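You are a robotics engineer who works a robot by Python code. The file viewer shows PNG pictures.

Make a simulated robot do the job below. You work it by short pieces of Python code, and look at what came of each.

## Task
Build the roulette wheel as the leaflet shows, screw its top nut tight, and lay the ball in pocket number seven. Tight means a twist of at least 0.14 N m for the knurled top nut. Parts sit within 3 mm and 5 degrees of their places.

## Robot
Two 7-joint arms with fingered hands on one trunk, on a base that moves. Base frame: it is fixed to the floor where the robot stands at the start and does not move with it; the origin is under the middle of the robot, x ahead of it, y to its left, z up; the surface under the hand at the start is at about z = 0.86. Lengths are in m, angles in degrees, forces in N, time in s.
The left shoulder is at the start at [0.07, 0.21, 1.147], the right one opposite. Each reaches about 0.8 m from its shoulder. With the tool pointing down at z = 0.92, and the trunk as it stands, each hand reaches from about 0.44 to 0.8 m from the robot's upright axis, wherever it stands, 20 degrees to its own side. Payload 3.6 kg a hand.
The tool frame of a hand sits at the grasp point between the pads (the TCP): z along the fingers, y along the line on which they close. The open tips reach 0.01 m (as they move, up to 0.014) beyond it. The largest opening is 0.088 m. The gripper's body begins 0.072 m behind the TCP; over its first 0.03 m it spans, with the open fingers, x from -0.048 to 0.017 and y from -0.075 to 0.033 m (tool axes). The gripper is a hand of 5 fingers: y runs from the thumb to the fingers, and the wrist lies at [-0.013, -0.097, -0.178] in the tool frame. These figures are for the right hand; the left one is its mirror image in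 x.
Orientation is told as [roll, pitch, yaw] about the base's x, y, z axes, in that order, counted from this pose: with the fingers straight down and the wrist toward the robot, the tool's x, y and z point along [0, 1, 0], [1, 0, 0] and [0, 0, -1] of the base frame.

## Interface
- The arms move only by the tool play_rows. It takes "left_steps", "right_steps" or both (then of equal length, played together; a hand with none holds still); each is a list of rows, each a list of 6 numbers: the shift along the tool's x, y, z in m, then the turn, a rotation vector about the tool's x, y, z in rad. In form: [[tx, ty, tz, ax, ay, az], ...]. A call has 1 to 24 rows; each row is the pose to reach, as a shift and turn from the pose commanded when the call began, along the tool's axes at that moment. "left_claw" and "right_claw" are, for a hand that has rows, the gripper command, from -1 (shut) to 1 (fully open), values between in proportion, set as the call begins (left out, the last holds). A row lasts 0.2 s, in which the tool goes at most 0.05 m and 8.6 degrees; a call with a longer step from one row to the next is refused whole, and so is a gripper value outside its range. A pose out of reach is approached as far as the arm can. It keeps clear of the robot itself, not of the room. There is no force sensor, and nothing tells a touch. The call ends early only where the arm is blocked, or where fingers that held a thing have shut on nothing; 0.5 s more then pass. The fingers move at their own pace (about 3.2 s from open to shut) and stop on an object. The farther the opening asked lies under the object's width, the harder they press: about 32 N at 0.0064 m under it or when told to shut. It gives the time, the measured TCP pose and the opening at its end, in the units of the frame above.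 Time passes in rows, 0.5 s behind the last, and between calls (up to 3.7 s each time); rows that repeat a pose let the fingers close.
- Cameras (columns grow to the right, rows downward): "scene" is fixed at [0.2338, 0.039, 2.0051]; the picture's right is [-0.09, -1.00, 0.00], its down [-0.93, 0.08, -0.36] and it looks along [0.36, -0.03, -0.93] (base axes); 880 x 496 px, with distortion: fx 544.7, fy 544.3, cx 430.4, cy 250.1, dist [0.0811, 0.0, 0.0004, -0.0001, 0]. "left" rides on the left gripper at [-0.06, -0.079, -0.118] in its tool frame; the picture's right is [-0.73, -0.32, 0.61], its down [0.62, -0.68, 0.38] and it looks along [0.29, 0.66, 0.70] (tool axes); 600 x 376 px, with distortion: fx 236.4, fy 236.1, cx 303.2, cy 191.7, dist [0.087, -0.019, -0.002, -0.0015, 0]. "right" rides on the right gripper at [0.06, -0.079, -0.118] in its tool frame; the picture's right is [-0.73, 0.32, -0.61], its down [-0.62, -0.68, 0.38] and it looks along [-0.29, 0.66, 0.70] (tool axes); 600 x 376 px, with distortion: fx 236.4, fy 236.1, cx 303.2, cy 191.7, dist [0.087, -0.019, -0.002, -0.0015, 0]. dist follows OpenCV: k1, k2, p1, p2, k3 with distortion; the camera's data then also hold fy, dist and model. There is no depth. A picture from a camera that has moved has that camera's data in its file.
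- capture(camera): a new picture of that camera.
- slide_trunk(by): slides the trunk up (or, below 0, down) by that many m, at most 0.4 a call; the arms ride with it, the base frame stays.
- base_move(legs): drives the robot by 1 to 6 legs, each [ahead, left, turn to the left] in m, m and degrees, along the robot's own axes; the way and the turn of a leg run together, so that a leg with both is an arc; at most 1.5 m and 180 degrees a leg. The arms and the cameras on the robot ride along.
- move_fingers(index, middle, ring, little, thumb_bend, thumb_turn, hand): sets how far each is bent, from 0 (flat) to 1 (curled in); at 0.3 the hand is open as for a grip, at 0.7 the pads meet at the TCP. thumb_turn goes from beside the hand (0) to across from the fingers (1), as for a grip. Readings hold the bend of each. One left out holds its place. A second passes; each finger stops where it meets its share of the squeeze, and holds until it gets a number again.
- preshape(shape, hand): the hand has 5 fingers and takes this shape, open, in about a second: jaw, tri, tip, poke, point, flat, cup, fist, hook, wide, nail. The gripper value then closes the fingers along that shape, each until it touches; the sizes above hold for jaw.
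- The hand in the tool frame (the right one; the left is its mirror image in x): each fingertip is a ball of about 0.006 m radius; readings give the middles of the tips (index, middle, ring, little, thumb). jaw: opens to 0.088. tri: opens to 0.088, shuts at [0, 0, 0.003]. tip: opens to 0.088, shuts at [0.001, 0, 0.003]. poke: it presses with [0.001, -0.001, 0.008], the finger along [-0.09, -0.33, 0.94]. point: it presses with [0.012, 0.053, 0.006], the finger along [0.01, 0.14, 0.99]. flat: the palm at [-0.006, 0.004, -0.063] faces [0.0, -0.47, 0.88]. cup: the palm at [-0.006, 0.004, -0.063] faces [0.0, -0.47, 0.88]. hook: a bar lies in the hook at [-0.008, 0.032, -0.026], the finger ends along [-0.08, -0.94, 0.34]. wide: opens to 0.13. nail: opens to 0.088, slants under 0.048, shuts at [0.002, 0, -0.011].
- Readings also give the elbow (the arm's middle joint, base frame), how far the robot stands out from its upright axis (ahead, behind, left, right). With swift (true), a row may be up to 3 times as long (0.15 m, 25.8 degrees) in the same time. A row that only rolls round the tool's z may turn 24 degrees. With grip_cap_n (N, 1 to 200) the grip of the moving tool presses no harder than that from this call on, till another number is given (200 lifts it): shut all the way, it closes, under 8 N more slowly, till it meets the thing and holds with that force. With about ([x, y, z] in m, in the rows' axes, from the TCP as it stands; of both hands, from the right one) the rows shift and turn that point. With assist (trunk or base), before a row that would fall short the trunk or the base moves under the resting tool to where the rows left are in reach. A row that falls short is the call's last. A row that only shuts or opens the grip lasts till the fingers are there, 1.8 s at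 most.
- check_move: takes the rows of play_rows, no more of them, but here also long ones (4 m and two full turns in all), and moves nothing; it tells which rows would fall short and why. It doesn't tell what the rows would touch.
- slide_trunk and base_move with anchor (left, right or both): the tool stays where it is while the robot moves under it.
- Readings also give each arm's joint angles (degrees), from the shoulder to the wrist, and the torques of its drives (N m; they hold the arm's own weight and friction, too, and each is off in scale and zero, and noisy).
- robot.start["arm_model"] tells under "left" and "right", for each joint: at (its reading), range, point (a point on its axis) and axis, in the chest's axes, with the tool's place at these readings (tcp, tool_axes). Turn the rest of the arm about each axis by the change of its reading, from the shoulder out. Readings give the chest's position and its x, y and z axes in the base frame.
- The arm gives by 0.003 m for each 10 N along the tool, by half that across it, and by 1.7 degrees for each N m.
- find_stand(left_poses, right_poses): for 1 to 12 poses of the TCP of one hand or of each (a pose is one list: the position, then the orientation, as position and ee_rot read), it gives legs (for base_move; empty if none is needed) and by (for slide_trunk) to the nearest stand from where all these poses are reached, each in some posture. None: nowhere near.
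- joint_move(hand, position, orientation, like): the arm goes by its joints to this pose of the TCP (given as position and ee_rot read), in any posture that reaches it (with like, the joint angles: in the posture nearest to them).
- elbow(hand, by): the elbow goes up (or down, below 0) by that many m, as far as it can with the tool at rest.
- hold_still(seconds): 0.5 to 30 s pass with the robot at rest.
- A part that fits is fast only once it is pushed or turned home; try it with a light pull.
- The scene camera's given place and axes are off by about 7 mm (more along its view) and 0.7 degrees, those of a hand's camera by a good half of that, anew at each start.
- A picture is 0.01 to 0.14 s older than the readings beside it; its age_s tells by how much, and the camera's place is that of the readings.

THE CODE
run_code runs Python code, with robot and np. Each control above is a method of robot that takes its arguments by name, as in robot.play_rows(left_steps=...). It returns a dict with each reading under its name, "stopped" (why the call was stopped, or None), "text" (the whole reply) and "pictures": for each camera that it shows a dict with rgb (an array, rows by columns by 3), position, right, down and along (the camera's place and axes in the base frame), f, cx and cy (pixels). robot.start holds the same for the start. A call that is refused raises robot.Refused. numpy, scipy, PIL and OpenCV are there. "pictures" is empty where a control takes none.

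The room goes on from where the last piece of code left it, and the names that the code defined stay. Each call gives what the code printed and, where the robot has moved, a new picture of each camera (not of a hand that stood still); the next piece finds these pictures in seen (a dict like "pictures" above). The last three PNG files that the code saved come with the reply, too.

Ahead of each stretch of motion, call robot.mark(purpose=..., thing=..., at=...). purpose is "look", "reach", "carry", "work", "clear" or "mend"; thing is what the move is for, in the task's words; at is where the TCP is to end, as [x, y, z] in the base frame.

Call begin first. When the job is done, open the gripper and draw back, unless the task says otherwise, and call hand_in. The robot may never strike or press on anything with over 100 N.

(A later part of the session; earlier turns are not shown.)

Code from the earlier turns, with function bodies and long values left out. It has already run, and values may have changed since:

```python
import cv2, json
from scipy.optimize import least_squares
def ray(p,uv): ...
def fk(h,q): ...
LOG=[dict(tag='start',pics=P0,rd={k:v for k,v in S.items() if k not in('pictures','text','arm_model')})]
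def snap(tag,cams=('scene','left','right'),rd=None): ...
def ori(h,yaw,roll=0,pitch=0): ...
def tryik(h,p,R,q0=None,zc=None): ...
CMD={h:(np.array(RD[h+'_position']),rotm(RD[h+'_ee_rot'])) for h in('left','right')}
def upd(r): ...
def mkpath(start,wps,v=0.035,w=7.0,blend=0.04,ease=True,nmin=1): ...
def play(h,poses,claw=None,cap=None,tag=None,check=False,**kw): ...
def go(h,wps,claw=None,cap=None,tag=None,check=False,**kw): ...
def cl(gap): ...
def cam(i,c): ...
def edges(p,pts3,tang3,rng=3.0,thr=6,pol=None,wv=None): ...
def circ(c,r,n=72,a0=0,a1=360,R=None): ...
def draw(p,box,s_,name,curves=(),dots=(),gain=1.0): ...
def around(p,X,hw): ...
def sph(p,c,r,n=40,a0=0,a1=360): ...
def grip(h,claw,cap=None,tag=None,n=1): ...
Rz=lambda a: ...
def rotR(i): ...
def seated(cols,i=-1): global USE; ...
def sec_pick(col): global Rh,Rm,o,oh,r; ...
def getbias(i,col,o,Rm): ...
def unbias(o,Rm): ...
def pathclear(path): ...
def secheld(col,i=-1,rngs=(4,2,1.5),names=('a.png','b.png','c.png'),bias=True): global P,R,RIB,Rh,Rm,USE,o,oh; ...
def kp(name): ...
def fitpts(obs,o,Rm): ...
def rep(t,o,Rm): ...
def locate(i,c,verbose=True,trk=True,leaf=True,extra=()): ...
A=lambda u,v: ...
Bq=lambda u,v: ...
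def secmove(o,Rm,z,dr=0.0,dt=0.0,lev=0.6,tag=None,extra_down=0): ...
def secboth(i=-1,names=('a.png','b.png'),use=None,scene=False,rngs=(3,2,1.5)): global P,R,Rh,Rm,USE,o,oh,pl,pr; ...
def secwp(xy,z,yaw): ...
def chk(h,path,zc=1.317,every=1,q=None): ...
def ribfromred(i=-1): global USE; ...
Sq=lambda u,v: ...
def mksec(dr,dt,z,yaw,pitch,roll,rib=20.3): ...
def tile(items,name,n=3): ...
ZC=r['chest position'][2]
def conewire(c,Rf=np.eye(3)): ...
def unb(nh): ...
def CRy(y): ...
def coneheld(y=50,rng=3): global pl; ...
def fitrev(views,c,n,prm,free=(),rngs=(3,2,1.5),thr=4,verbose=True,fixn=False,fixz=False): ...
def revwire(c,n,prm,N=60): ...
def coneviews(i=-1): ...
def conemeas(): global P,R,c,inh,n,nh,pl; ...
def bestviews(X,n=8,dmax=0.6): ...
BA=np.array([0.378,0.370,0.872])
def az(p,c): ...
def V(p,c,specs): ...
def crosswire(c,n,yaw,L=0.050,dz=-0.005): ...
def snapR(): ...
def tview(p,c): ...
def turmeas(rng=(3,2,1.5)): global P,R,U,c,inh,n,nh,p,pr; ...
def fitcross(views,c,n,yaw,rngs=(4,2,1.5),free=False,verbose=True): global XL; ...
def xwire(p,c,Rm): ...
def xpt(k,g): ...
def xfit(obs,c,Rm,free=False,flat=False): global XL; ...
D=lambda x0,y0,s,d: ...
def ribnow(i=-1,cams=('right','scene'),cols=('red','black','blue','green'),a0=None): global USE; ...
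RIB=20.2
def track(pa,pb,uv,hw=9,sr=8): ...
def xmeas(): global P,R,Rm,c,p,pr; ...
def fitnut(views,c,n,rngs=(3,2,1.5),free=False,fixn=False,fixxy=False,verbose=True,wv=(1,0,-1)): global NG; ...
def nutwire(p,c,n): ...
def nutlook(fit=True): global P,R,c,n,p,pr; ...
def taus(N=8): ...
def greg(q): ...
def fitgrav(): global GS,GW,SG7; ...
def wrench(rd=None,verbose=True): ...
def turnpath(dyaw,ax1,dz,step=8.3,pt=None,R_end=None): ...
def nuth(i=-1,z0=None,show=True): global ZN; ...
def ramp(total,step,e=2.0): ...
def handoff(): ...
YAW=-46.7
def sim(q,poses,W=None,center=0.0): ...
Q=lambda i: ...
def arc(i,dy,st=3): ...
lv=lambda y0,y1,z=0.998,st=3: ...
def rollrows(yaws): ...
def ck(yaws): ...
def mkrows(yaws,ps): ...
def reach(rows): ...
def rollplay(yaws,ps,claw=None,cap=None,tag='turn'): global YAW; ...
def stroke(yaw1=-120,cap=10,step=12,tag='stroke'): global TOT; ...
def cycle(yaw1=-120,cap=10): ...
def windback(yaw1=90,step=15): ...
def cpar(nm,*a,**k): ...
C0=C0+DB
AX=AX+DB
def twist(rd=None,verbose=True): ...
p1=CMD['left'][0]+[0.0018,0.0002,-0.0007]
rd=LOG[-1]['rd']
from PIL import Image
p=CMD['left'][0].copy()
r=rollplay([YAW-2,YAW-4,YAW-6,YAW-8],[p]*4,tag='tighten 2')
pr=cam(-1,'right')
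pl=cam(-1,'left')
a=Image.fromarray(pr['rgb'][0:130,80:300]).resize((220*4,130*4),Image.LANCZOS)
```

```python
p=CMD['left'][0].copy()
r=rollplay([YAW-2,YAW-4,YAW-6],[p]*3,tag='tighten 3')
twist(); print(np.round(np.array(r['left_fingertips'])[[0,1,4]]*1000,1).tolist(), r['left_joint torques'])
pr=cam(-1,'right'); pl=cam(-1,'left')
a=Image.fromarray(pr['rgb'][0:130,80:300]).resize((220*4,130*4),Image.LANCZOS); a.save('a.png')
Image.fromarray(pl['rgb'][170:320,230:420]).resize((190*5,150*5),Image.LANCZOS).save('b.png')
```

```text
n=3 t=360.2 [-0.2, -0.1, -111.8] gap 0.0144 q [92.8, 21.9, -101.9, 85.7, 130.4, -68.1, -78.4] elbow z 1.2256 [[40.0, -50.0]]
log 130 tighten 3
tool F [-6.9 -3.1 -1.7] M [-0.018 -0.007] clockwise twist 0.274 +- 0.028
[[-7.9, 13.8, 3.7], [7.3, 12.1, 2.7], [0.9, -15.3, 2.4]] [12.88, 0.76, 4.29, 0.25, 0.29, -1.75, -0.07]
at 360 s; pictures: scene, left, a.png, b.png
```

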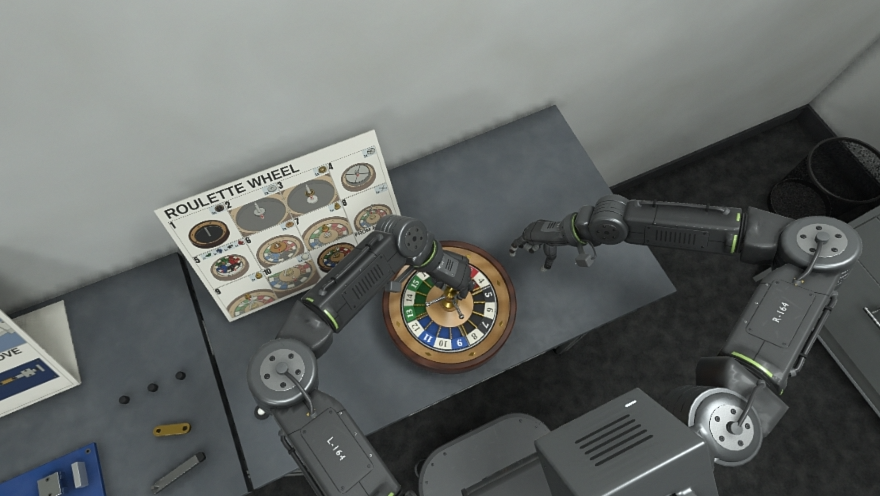

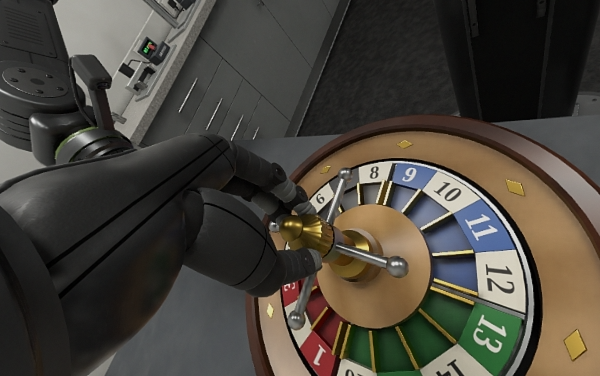

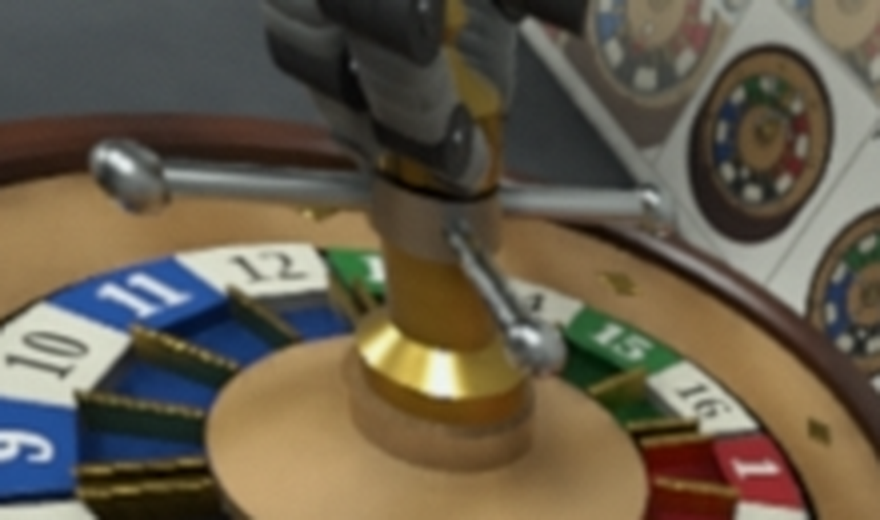

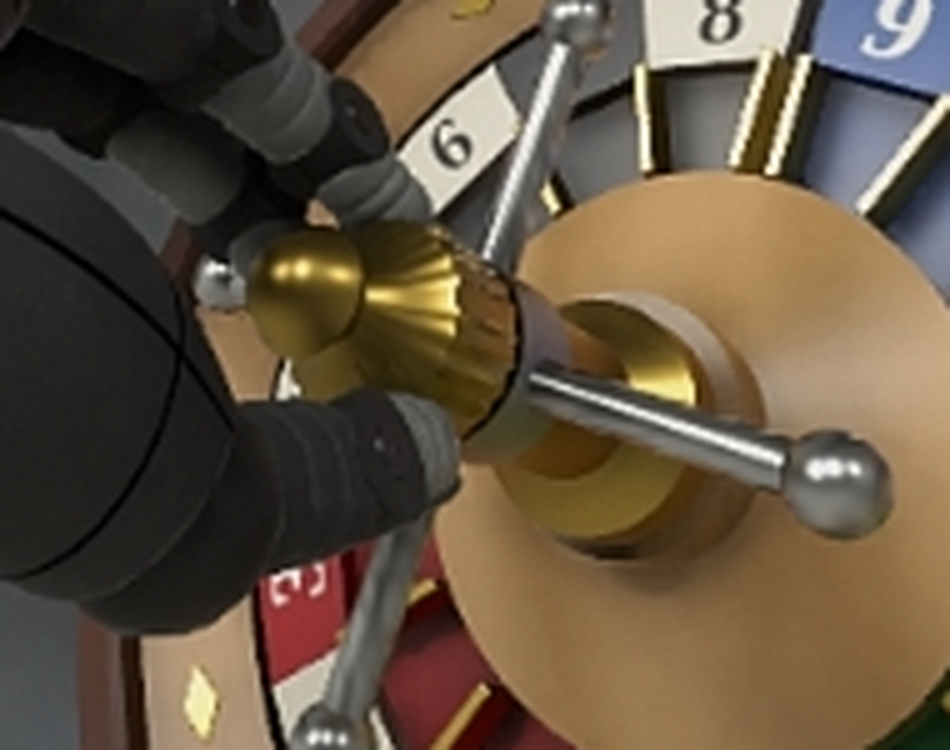

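```python
def tw2(rd,pri):
    q=np.array(rd['left_joint angles']); pp,RR,Pj,Ax=fk('left',q); pc=pp+RR@[0,0,0.0035]
    J=np.r_[RR.T@np.cross(Ax,pc-Pj).T,RR.T@Ax.T]; dt=np.array(rd['left_joint torques'])/GS-greg(q)@GW; A_=J.T/SG7[:,None]
    Cv=np.linalg.inv(A_.T@A_+np.diag(1/np.array(pri)**2)); w=Cv@A_.T@(dt/SG7)
    return w,np.sqrt(np.diag(Cv)),dt,(dt-J.T@w)/SG7
print(SG7,GS)
for i in (118,120,122,123,128,129,130):
    for pri in ([20,20,20,0.12,0.03,1],[50,50,50,0.15,0.15,2],[100,100,100,3,3,3]):
        w,s,dt,res=tw2(LOG[i]['rd'],pri); print(i,np.round(w,3),'sd',np.round(s[3:],3))
    print('   dt',np.round(dt,2),'res',np.round(res,1))
handoff(); nuth(z0=0.9823)
```

```text
[0.2559 0.3985 0.1537 0.1827 0.03   0.0448 0.0187] [0.9922 1.006  0.9605 1.0301 0.9615 1.0427 1.0007]
118 [ 4.598 -1.307 -2.946 -0.012 -0.001  0.   ] sd [0.08  0.03  0.028]
118 [ 4.669 -1.322 -2.936 -0.016 -0.014  0.007] sd [0.089 0.133 0.074]
118 [ 5.006 -1.389 -2.887 -0.034 -0.077  0.04 ] sd [0.117 0.293 0.156]
   dt [ 1.69  0.01  2.   -1.19 -0.05  0.89 -0.14] res [-1.1  0.3  1.  -0.  -0.2 -0.1  0.1]
120 [ 2.559 -1.103 -2.815  0.037 -0.003 -0.001] sd [0.08  0.03  0.028]
120 [ 2.859 -1.085 -2.792  0.039 -0.059  0.029] sd [0.089 0.133 0.074]
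120 [ 3.951 -1.086 -2.686  0.031 -0.263  0.137] sd [0.116 0.293 0.156]
   dt [ 1.29 -0.02  1.55 -0.84 -0.03  0.47 -0.07] res [-1.3  0.4  1.1 -0.  -0.2 -0.2  0.1]
122 [-3.519 -1.081 -3.218 -0.044 -0.006  0.155] sd [0.08  0.03  0.028]
122 [-2.925 -1.147 -3.144 -0.064 -0.117  0.213] sd [0.089 0.133 0.074]
122 [-0.355 -1.52  -2.796 -0.168 -0.596  0.465] sd [0.116 0.293 0.156]
   dt [ 0.83  0.15  0.17  0.12  0.22 -0.85  0.  ] res [ 0.4 -0.1 -0.3 -0.   0.1  0.  -0. ]
123 [ 1.687 -0.516 -4.597 -0.018 -0.004  0.093] sd [0.081 0.03  0.027]
123 [ 2.066 -0.598 -4.551 -0.036 -0.075  0.13 ] sd [0.093 0.13  0.071]
123 [ 3.838 -1.163 -4.279 -0.167 -0.406  0.299] sd [0.148 0.293 0.152]
   dt [ 1.89 -0.53  1.81 -0.52  0.36  0.18 -0.1 ] res [-0.1  0.   0.1 -0.  -0.  -0.   0. ]
128 [ 1.946  1.546 -0.327  0.075  0.008  0.026] sd [0.084 0.03  0.028]
128 [ 1.227  1.453 -0.451  0.073  0.144 -0.049] sd [0.094 0.129 0.075]
128 [-0.825  1.043 -0.778  0.034  0.53  -0.262] sd [0.13  0.261 0.146]
   dt [ 0.15  0.03  0.87  0.14 -0.01  0.46 -0.07] res [-1.4  0.5  1.1  0.  -0.2 -0.2  0.1]
129 [ 0.124 -2.145 -1.909  0.035 -0.003  0.198] sd [0.082 0.03  0.028]
129 [ 0.471 -2.073 -1.873  0.045 -0.068  0.233] sd [0.09  0.132 0.075]
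129 [ 1.804 -1.775 -1.737  0.09  -0.317  0.369] sd [0.114 0.279 0.153]
   dt [ 0.94  0.36  0.46 -0.54 -0.24 -0.21 -0.17] res [-0.3  0.1  0.2 -0.  -0.  -0.   0. ]
130 [-6.872 -3.063 -1.731 -0.018 -0.007  0.274] sd [0.081 0.03  0.028]
130 [-6.153 -3.045 -1.643 -0.023 -0.142  0.346] sd [0.088 0.133 0.075]
130 [-3.356 -2.975 -1.295 -0.044 -0.664  0.626] sd [0.109 0.288 0.156]
   dt [ 0.29  0.63 -1.39  0.51 -0.03 -1.65 -0.02] res [ 1.8 -0.6 -1.6 -0.   0.3  0.2 -0.1]
TCP off axis mm [ 1.9 -1.5 -2.5] track [ 1.3 -2.5 -1.7]
nut underside by upper/lower edge [982.34    nan] [6] turret xy [-0.49  0.42]
at 360 s; pictures: b.png
```

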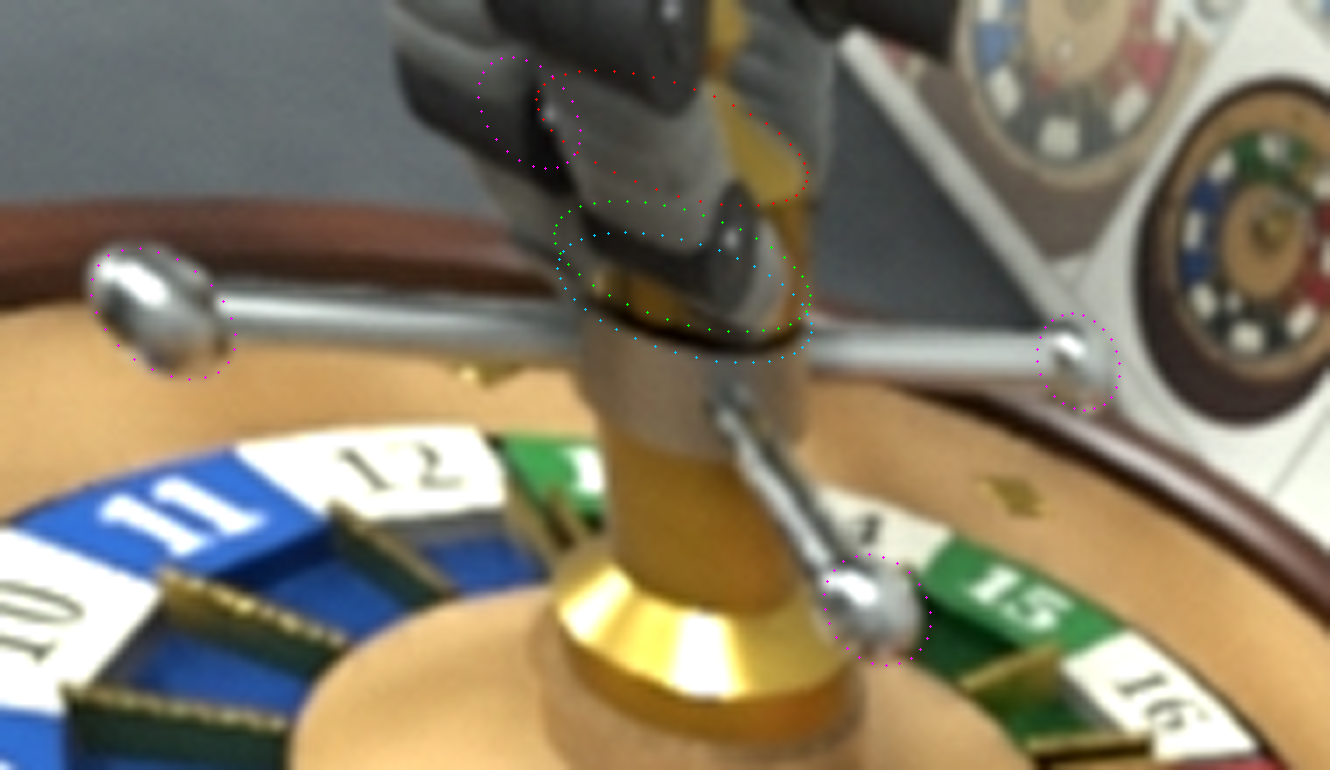

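```python
bv=bestviews(BA,40); print(bv)
its=[]
for sc,i,c,u,el in bv[:12]:
    p=cam(i,c); im=draw(p,around(p,BA,26),7,None,[sph(p,BA,0.008)[0]],gain=1.3); cv2.putText(im,f'{i} {c}',(5,20),0,0.7,(255,255,0),2); its.append(im)
tile(its,'a.png',4)
its=[]
for i in (0,1,2,3,20,60,100,130):
    if 'scene' in LOG[i]['pics']:
        p=cam(i,'scene'); im=draw(p,around(p,BA,14),12,None,[sph(p,BA,0.008)[0]],gain=1.3); cv2.putText(im,f'{i}',(5,20),0,0.7,(255,255,0),2); its.append(im)
tile(its,'b.png',4)
```

```text
[(1.75, 7, 'left', [138, 249], 37), (1.75, 6, 'left', [138, 249], 37), (1.67, 101, 'left', [196, 321], 32), (1.67, 100, 'left', [199, 320], 32), (1.62, 11, 'left', [137, 232], 32), (1.62, 9, 'left', [137, 243], 36), (1.61, 5, 'left', [153, 261], 40), (1.6, 10, 'left', [137, 231], 32), (1.57, 12, 'left', [155, 268], 39), (1.57, 8, 'left', [161, 263], 42), (1.54, 102, 'left', [219, 321], 36), (1.39, 99, 'left', [247, 322], 41), (1.12, 4, 'left', [276, 232], 54), (1.06, 78, 'right', [65, 18], 25), (1.02, 77, 'right', [71, 26], 26), (0.87, 76, 'right', [87, 72], 32), (0.63, 37, 'right', [235, 25], 20), (0.63, 36, 'right', [234, 26], 20), (0.61, 35, 'right', [225, 39], 23), (0.59, 34, 'right', [219, 58], 28), (0.56, 33, 'right', [218, 70], 30), (0.54, 69, 'right', [435, 176], 18), (0.54, 32, 'right', [219, 83], 31), (0.53, 70, 'right', [433, 176], 18), (0.53, 68, 'right', [430, 179], 19), (0.52, 38, 'right', [234, 81], 29), (0.51, 67, 'right', [417, 174], 19), (0.44, 124, 'left', [225, 152], 24), (0.44, 121, 'left', [225, 152], 24), (0.44, 119, 'left', [226, 152], 24), (0.44, 117, 'left', [225, 153], 24), (0.44, 115, 'left', [225, 153], 24), (0.44, 113, 'left', [225, 153], 24), (0.44, 111, 'left', [226, 153], 24), (0.44, 106, 'left', [224, 156], 24), (0.44, 105, 'left', [225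, 156], 24), (0.44, 104, 'left', [226, 157], 25), (0.44, 41, 'right', [399, 25], 9), (0.44, 40, 'right', [396, 24], 9), (0.43, 103, 'left', [228, 159], 25)]
at 360 s; pictures: a.png, b.png
```

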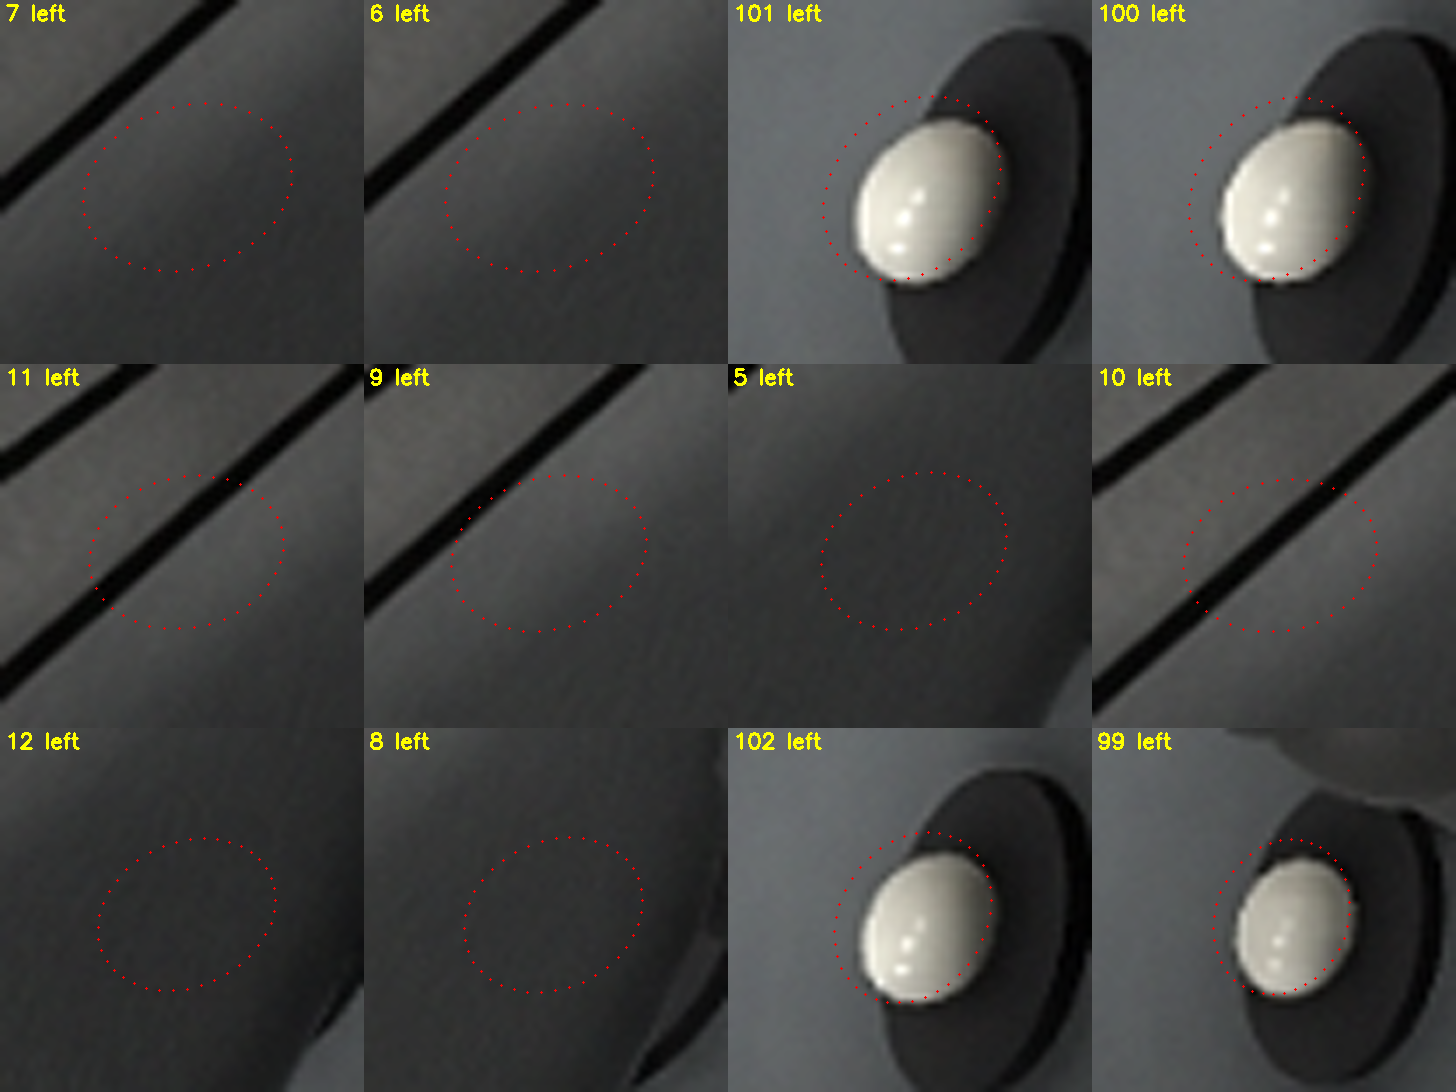

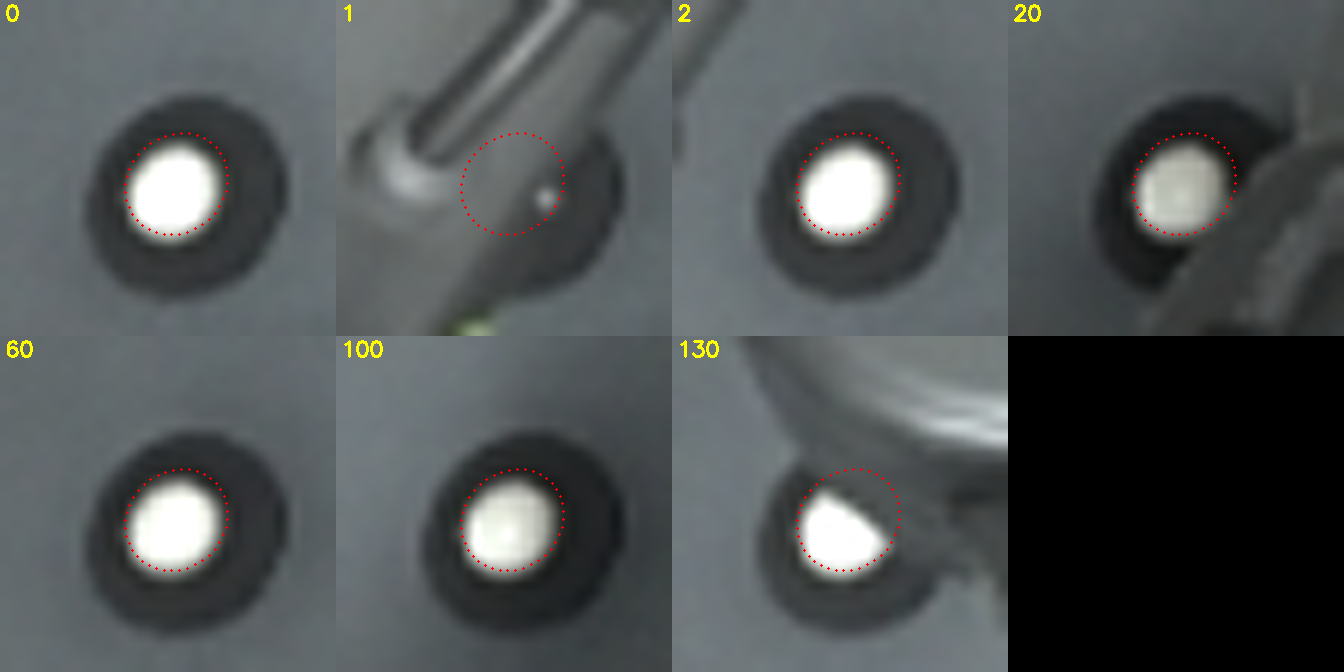

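```python
def sres(p,uv,c,r):
    d=np.array(c)-p['position']; L=np.linalg.norm(d); D=np.array([ray(p,u) for u in uv])
    return (np.arccos(np.clip(D@d/L,-1,1))-np.arcsin(r/L))*p['f']
def fitball(views,c0,r0,fixr=False,rngs=(4,2,1.5),prior=None,verbose=True,thr=8):
    x=np.r_[c0,r0]
    for rg in rngs:
        U=[]
        for p in views:
            pts,tn=sph(p,x[:3],x[3],60)
            best=max([edges(p,pts,tn,rng=rg,thr=thr,pol=s)[0] for s in(1,-1)],key=len); U.append(best)
        def f(y):
            e=np.concatenate([sres(p,u,y[:3],y[3]) for p,u in zip(views,U) if len(u)])/0.25
            e=np.sign(e)*np.sqrt(2*np.log1p(e*e/2))
            return np.r_[e,(y[3]-r0)/(1e-6 if fixr else 1),(y[:3]-c0)/(np.array(prior) if prior is not None else 1.0)]
        so=least_squares(f,x,x_scale=1e-3); x=so.x
    if verbose: print('ball',np.round(x,4),[(len(u),round(float(np.median(np.abs(sres(p,u,x[:3],x[3])))),2)) for p,u in zip(views,U) if len(u)])
    return x[:3],x[3],U
vs=[(99,'left'),(100,'left'),(101,'left'),(102,'left'),(76,'right'),(77,'right'),(78,'right')]
V_=[cam(*v) for v in vs]
c,r,U=fitball(V_[:4],BA+[0,0,-0.001],0.007)
c,r,U=fitball(V_,c,r)
cb,rb=c,r
its=[]
for v,p,u in zip(vs,V_,U):
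    im=draw(p,around(p,c,34),5,None,[sph(p,c,r)[0],circ([c[0],c[1],0.864],0.016)[0],circ([c[0],c[1],0.860],0.016)[0]],gain=1.3); cv2.putText(im,str(v),(5,20),0,0.7,(255,255,0),2); its.append(im)
p=cam(100,'scene'); its.append(draw(p,around(p,c,14),12,None,[sph(p,c,r)[0],circ([c[0],c[1],0.864],0.016)[0]],gain=1.3))
tile(its,'a.png',4)
```

```text
ball [0.3769 0.3707 0.8692 0.007 ] [(60, 0.06), (53, 0.09), (55, 0.1), (60, 0.07)]
ball [0.3771 0.3715 0.8687 0.007 ] [(60, 0.1), (53, 0.1), (55, 0.1), (60, 0.07), (54, 0.19), (48, 0.12), (46, 0.16)]
at 360 s; pictures: a.png
```

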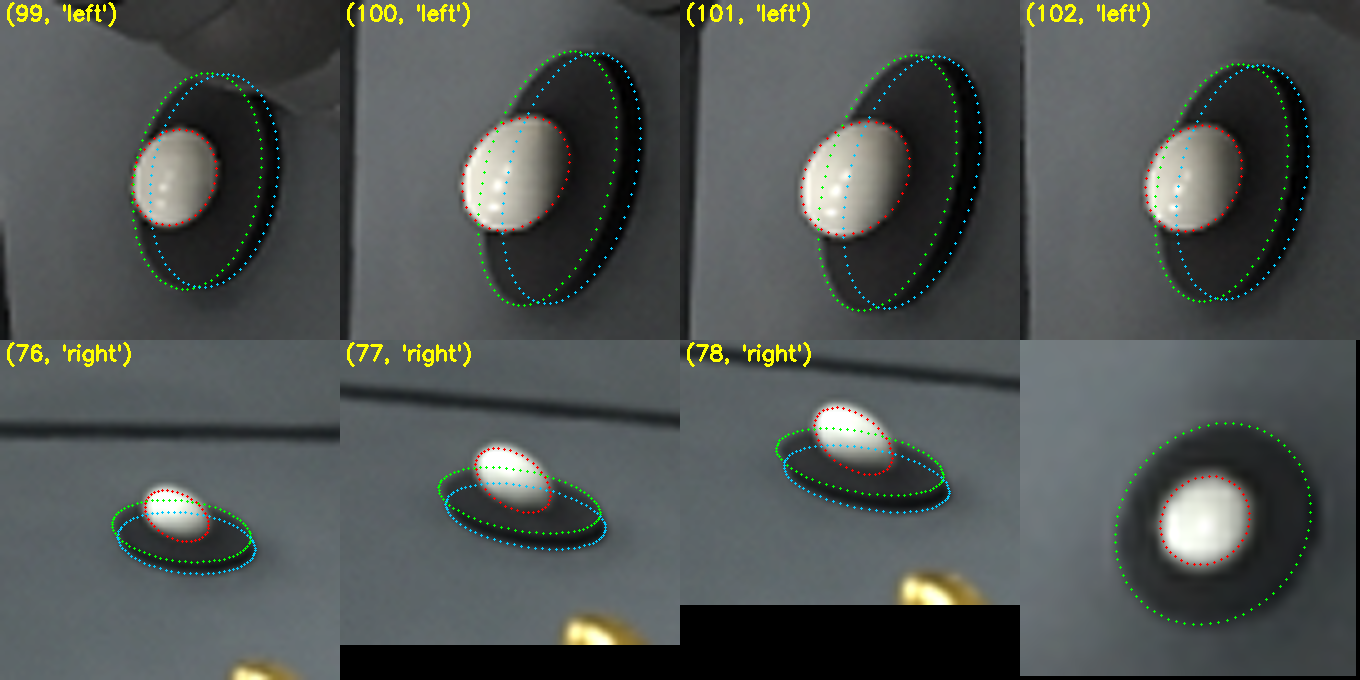

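```python
BA=np.array([0.3770,0.3710,0.8690]); RB=0.007
def caps(a,b,ra,rb,n=6): return [(np.array(a)*(1-t)+np.array(b)*t,ra*(1-t)+rb*t) for t in np.linspace(0,1,n)]
HM=caps((-0.003,0.026,-0.014),(-0.006,0.034,-0.036),0.008,0.009)+caps((-0.006,0.034,-0.036),(-0.010,0.022,-0.075),0.009,0.011)
HM+=caps((0,-0.027,-0.014),(0,-0.034,-0.035),0.008,0.011)+caps((0,-0.034,-0.035),(0,-0.032,-0.1),0.012,0.02)
BOX=[((0.0,-0.014,-0.09),(0.048,0.036,-0.026)),((-0.02,-0.05,-0.109),(0.048,0.033,-0.072)),((-0.02,-0.075,-0.109),(0.048,0.033,-0.09))]
HM+=caps((0.013,-0.04,-0.11),(0.013,-0.097,-0.178),0.038,0.045)+[(np.array([-0.06,-0.079,-0.118]),0.03)]
HC=np.array([h[0] for h in HM]); HR=np.array([h[1] for h in HM])
def obst(rib):
    O=[]
    for k in range(4):
        u=Rz(rib+90*k)@[1,0,0]; O+=caps(AX+[0,0,0.9735],AX+0.046*u+[0,0,0.9735],0.003,0.003,10)+[(AX+0.051*u+[0,0,0.9735],0.006)]
    O+=caps(AX+[0,0,0.94],AX+[0,0,0.993],0.013,0.013,10)+[(AX+[0,0,1.007],0.007)]
    O+=[(q,0.001) for q in circ(C0+[0,0,0.918],0.13,90)[0]]+[(q,0.001) for q in circ(C0+[0,0,0.935],0.02,16)[0]]
    return np.array([o[0] for o in O]),np.array([o[1] for o in O])
OC,OR_=obst(RIB)
def clear(p,R):
    T=(OC-p)@R; d=(np.linalg.norm(T[:,None]-HC[None],axis=2)-HR[None]).min(1)-OR_
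    for lo,hi in BOX:
        e=np.maximum(np.array(lo)-T,T-np.array(hi)); d=np.minimum(d,np.linalg.norm(np.maximum(e,0),axis=1)+np.minimum(e.max(1),0)-OR_)
    return d.min()
A7=RIB-146.25; P7=C0+0.066*(Rz(A7)@[1,0,0])+[0,0,0.914]; BT=np.array([-0.0004,-0.001,0.006]); print(P7)
qs=np.array(LOG[102]['rd']['left_joint angles']); print(qs,LOG[102]['rd']['left_ee_rot'],LOG[102]['rd']['left_position'])
for yaw in range(-60,141,10):
    row=[]
    for roll in (-40,-30,-20,-10,0,10,20,30,40):
        R=ori('left',yaw,roll); p=P7-R@BT; d=clear(p,R)
        if d>0.004:
            q,e=tryik('left',p,R,qs); row.append('%3d%s'%(d*1000,'*' if e<0.001 else ' '))
        else: row.append('  . ')
    print(yaw,' '.join(row))
print(ori('left',0,20))
print([j['range'] for j in robot.start['arm_model']['left']['joints']] if 'joints' in robot.start['arm_model']['left'] else robot.start['arm_model']['left'])
```

```text
[ 0.5126 -0.0777  0.914 ]
[  73.5   85.4 -105.6  129.1   30.5  -44.4   65.8] [0.2, 0.0, 14.7] [0.4065, 0.268, 0.8908]
-60  16*  16*  10*   .    .    .    .    .    . 
-50  14*  13*  10*   .    .    .    .    .    . 
-40  11*  10*   4*   .    .    .    .    .    . 
-30  10*   7*   .    .    .    .    .    .    . 
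-20  10*   4*   .    .    .    .    .    .    . 
-10  11    4*   .    .    .    .    .    .    . 
0  12    6*   .    .    .    .    .    .    . 
10  13    7*   .    .    .    .    .    .    . 
20  12    7    .    .    .    .    .    .    . 
30   8    5    .    .    .    .    .    .    . 
40   4    .    .    .    .    .    .    .    . 
50   .    .    .    .    .    .    .    .    . 
60   .    .    .    .    .    .    .    .    . 
70   .    .    .    .    .    .    .    .    . 
80   .    .    .    .    .    .    .    .    4 
90   .    .    .    .    .    .    .    .    . 
100   .    .    .    .    .    .    .    6    . 
110   .    .    .    .    .    .    .    4    . 
120   .    .    .    .    .    .    8    .    . 
130   .    .    .    .    .    .   10    .    . 
140   .    .    .    .    .    9    9    .    . 
[[ 0.      1.      0.    ]
 [ 0.9397  0.     -0.342 ]
 [-0.342   0.     -0.9397]]
{'at': [119.31, 48.45, -95.07, 105.45, 82.03, -80.94, 57.91], 'range': [[-66.0, 170.0], [-23.0, 147.0], [-147.0, 147.0], [2.0, 144.0], [-164.0, 164.0], [-81.0, 81.0], [-172.0, 172.0]], 'point': [[0.0669, 0.1426, 0.0003], [0.0669, 0.2105, 0.0003], [0.12, 0.2794, 0.0303], [0.2642, 0.4209, 0.1088], [0.3336, 0.3589, 0.1381], [0.4353, 0.1933, 0.1762], [0.4686, 0.1933, 0.1324]], 'axis': [[0.0, -1.0, 0.0002], [-0.4919, 0.0002, 0.8706], [-0.5775, -0.7485, -0.3261], [0.4324, 0.0585, -0.8998], [-0.5137, 0.8361, -0.1925], [-0.674, -0.5321, -0.5125], [-0.6051, -0.0002, 0.7961]], 'slides': [False, False, False, False, False, False, False], 'tcp': [0.533, 0.1807, -0.0012], 'tool_axes': [[-0.0009, 1.0, -0.0004], [1.0, 0.0009, 0.0042], [0.0042, -0.0004, -1.0]]}
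at 360 s; pictures: none, as the robot has not moved
```

```python
qn=np.array(LOG[-1]['rd']['left_joint angles']); print(qn, LOG[-1]['rd']['chest position'])
for yaw in (-90,-80,-70,-60,-50,-40):
    for roll,pitch in ((-20,0),(-25,0),(-30,0),(-25,8),(-25,-8)):
        R=ori('left',yaw,roll,pitch); p=P7-R@BT; print(yaw,roll,pitch,round(clear(p,R)*1000),tryik('left',p,R,qn))
print()
for yaw in (-60,-50,-40,-30,-20,-10,0,10):
    print(yaw,tryik('left',BA+[0,0,0.006],ori('left',yaw),qs),tryik('left',BA+[0,0,0.04],ori('left',yaw),qs),tryik('left',BA+[0.03,-0.08,0.12],ori('left',yaw),qs))
```

```text
[  92.8   21.9 -101.9   85.7  130.4  -68.1  -78.4] [0.1306, -0.1642, 1.2158]
-90 -20 0 -6 ([96, 24, -122, 116, 68, -21, -13], 0.0)
-90 -25 0 -2 ([81, 31, -106, 119, 58, -34, -18], 0.0)
-90 -30 0 3 ([68, 34, -95, 122, 51, -41, -23], 0.0)
-90 -25 8 -1 ([92, 24, -116, 119, 55, -35, -6], 0.0)
-90 -25 -8 -1 ([91, 30, -121, 118, 51, -14, -4], 0.0)
-80 -20 0 -1 ([75, 31, -100, 119, 55, -42, -7], 0.0)
-80 -25 0 3 ([64, 32, -90, 122, 46, -49, -11], 0.0)
-80 -30 0 8 ([63, 33, -91, 124, 38, -49, -8], 0.0)
-80 -25 8 4 ([83, 25, -107, 121, 47, -48, 3], 0.0)
-80 -25 -8 5 ([39, 32, -65, 122, 49, -54, -31], 0.0)
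-70 -20 0 5 ([85, 27, -111, 122, 41, -41, 21], 0.0)
-70 -25 0 9 ([61, 30, -88, 124, 36, -58, 2], 0.0)
-70 -30 0 14 ([58, 30, -88, 126, 28, -59, 2], 0.0)
-70 -25 8 10 ([84, 23, -108, 122, 41, -54, 18], 0.0)
-70 -25 -8 9 ([41, 32, -70, 125, 35, -56, -12], 0.0)
-60 -20 0 10 ([110, 8, -136, 124, 18, -36, 77], 0.0)
-60 -25 0 15 ([79, 25, -107, 125, 27, -57, 33], 0.0)
-60 -30 0 16 ([60, 27, -91, 127, 21, -67, 16], 0.0)
-60 -25 8 15 ([97, 13, -121, 122, 37, -52, 45], 0.0)
-60 -25 -8 8 ([76, 30, -107, 127, 17, -51, 38], 0.0)
-50 -20 0 10 ([108, 7, -133, 124, 24, -46, 80], 0.0)
-50 -25 0 13 ([105, 7, -132, 125, 23, -54, 76], 0.0)
-50 -30 0 14 ([81, 19, -111, 126, 20, -70, 47], 0.0)
-50 -25 8 15 ([108, 3, -130, 122, 37, -51, 67], 0.0)
-50 -25 -8 5 ([106, 6, -137, 128, 7, -56, 91], 0.0)
-40 -20 0 5 ([99, 11, -124, 124, 30, -60, 74], 0.0)
-40 -25 0 8 ([106, 2, -131, 125, 28, -61, 84], 0.0)
-40 -30 0 11 ([102, 2, -129, 125, 27, -69, 80], 0.0)
-40 -25 8 10 ([106, 1, -127, 120, 42, -60, 72], 0.0)
-40 -25 -8 2 ([106, 2, -135, 128, 15, -65, 95], 0.0)

-60 ([72, 79, -99, 83, 132, -60, -97], 0.0) ([75, 82, -97, 86, 130, -64, -92], 0.0) ([84, 84, -93, 105, 121, -64, -68], 0.0)
-50 ([70, 82, -99, 87, 132, -52, -88], 0.0) ([73, 85, -96, 90, 129, -56, -83], 0.0) ([83, 87, -93, 109, 118, -58, -58], 0.0)
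-40 ([69, 85, -98, 92, 129, -45, -78], 0.0) ([72, 88, -95, 95, 126, -49, -73], 0.0) ([83, 89, -92, 113, 112, -53, -46], 0.0)
-30 ([67, 88, -97, 96, 125, -37, -67], 0.0) ([70, 90, -95, 99, 121, -42, -62], 0.0) ([82, 91, -92, 117, 104, -48, -31], 0.0)
-20 ([66, 90, -97, 100, 117, -30, -51], 0.0) ([70, 93, -95, 103, 113, -35, -47], 0.0) ([82, 93, -93, 121, 94, -45, -15], 0.0)
-10 ([67, 91, -99, 104, 102, -24, -30], 0.0) ([70, 94, -96, 108, 101, -30, -27], 0.0) ([82, 94, -93, 125, 83, -44, 3], 0.0)
0 ([67, 92, -100, 108, 80, -22, -1], 0.0) ([70, 95, -97, 112, 83, -28, -2], 0.0) ([83, 94, -94, 128, 71, -46, 21], 0.0)
10 ([69, 93, -102, 112, 58, -24, 29], 0.0) ([72, 96, -99, 115, 65, -30, 23], 0.0) ([83, 94, -95, 131, 61, -50, 39], 0.0)
at 360 s; pictures: none, as the robot has not moved
```

```python
p0=CMD['left'][0].copy(); top=np.array([p0[0],p0[1],1.040])
robot.mark(purpose='clear',thing='knurled top nut',at=[float(x) for x in top])
r=grip('left',cl(0.038),tag='nut released'); twist()
r=go('left',[(top,ori('left',YAW))],v=0.02,tag=None); snap('above nut',rd=r)
locate(-1,'right'); nuth(z0=0.9823)
hov=BA+[0,0,0.032]
path=mkpath(CMD['left'],[(np.array([0.47,0.14,1.03]),ori('left',-85)),(hov+[0.005,-0.012,0.05],ori('left',-52)),(hov,ori('left',-50))],v=0.04,blend=0.08)
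print(len(path)); chk('left',path,zc=ZC,every=2)
```

```text
n=1 t=362.0 pos [ 0.5524 -0.025   0.9946] rot [-0.2, 0.1, -112.1] err mm [ 0.  -2.2  0.1] deg [ 0.2  0.1 -0.1] gap 0.0393
   q [92.9, 21.6, -102.0, 85.4, 130.3, -68.7, -78.7] tau [12.82, 0.25, 5.83, -0.33, 0.38, 0.03, -0.04] chest z 1.2163
log 131 nut released
tool F [ 0.2  0.  -0.6] M [-0.017  0.001] clockwise twist -0.022 +- 0.028
n=4 t=363.3 pos [ 0.5532 -0.0232  1.0373] rot [-0.2, 0.1, -112.2] err mm [ 0.8 -0.4 -2.7] deg [ 0.2  0.1 -0.2] gap 0.0393
   q [96.2, 22.4, -98.7, 86.2, 131.9, -72.6, -75.9] tau [13.08, -0.21, 5.98, -0.64, 0.43, -0.03, -0.03] chest z 1.2163
log 132 above nut
locate right 230 16 [ 0.11 -0.43 -0.81] [-0.096 -0.023  0.013] res 0.13
nut underside by upper/lower edge [982.34 981.8 ] [59, 55] turret xy [-0.41  0.4 ]
14
[ 0.545 -0.009  1.039] [   0.    0. -110.] [96, 26, -98, 89, 131, -72, -74] 0.0 spindle top in tool [0.011 0.012 0.047]
[0.514 0.054 1.035] [  0.   0. -99.] [95, 41, -98, 100, 127, -68, -68] 0.0 spindle top in tool [0.05  0.071 0.043]
[0.48  0.123 1.028] [  0.   0. -88.] [94, 56, -98, 107, 124, -66, -64] 0.0 spindle top in tool [0.066 0.15  0.036]
[0.449 0.192 1.011] [  0.   0. -77.] [91, 69, -97, 109, 122, -66, -65] 0.0 spindle top in tool [0.052 0.233 0.019]
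[0.422 0.26  0.987] [  0.   0. -67.] [86, 79, -95, 106, 121, -65, -69] 0.0 spindle top in tool [ 0.007  0.313 -0.005]
[0.391 0.338 0.954] [  0.   0. -57.] [79, 85, -93, 97, 124, -63, -77] 0.0 spindle top in tool [-0.065  0.391 -0.038]
[0.379 0.367 0.916] [  0.   0. -51.] [71, 85, -92, 91, 127, -57, -82] 0.0 spindle top in tool [-0.115  0.412 -0.076]
[0.377 0.371 0.901] [  0.   0. -50.] [67, 85, -91, 90, 128, -56, -84] 0.0 spindle top in tool [-0.12   0.415 -0.091]
every row is in reach
at 363 s; pictures: scene, left, b.png
```

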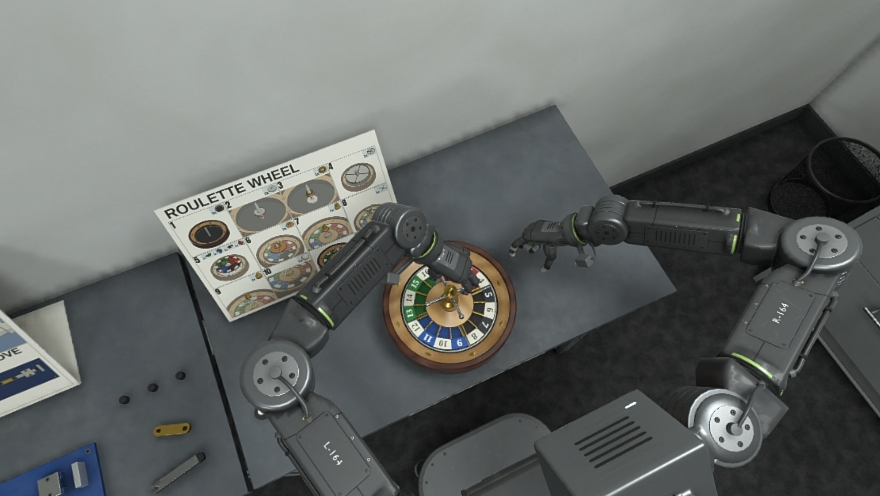

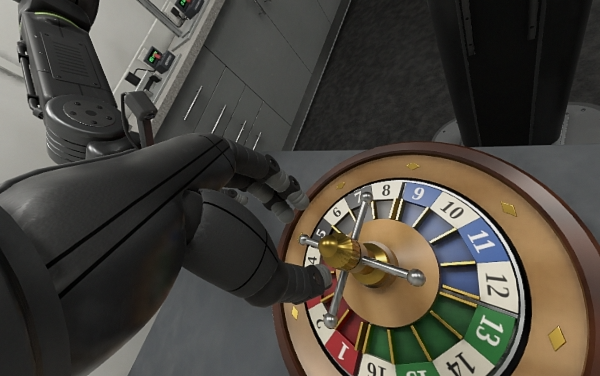

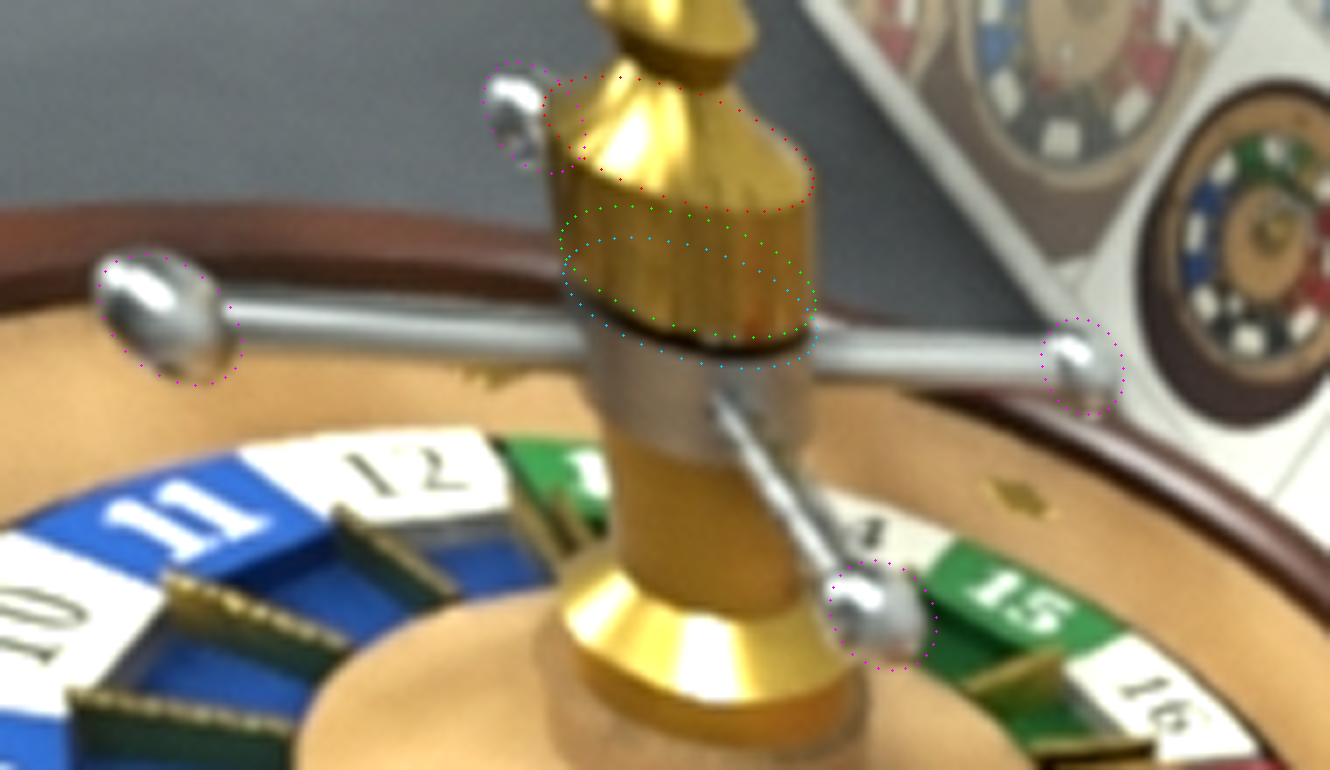

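```python
robot.mark(purpose='reach',thing='ball',at=[float(x) for x in BA+[0,0,0.006]])
r=upd(robot.preshape(shape='tip',hand='left'))
r=play('left',path,claw=cl(0.024),cap=20); snap('above ball',rd=r)
print(r['left_fingertips'],r['left_elbow'])
p=cam(-1,'left'); c,_,U=fitball([p],BA,RB,fixr=True,rngs=(6,3,1.5))
draw(p,(200,150,420,330),5,'a.png',[sph(p,c,RB)[0],sph(p,BA,RB)[0]],gain=1.3)
```

```text
n=14 t=368.6 pos [0.3786 0.3694 0.9048] rot [0.1, 0.2, -50.3] err mm [ 1.6 -1.6  3.8] deg [ 0.2  0.1 -0.3] gap 0.0241
   q [84.1, 84.9, -108.2, 90.9, 129.7, -54.9, -84.1] tau [5.64, 0.89, 5.55, -0.15, 0.35, 0.02, -0.03] chest z 1.218
log 133 above ball
[[0.0005, 0.0178, 0.0028], [0.0066, -0.0031, -0.039], [0.0213, -0.0059, -0.046], [0.031, -0.0071, -0.0522], [-0.0003, -0.0183, 0.0026]] [0.0718, 0.3631, 1.2016]
ball [0.3794 0.3708 0.867  0.007 ] [(60, 0.09)]
at 369 s; pictures: scene, left, a.png
```

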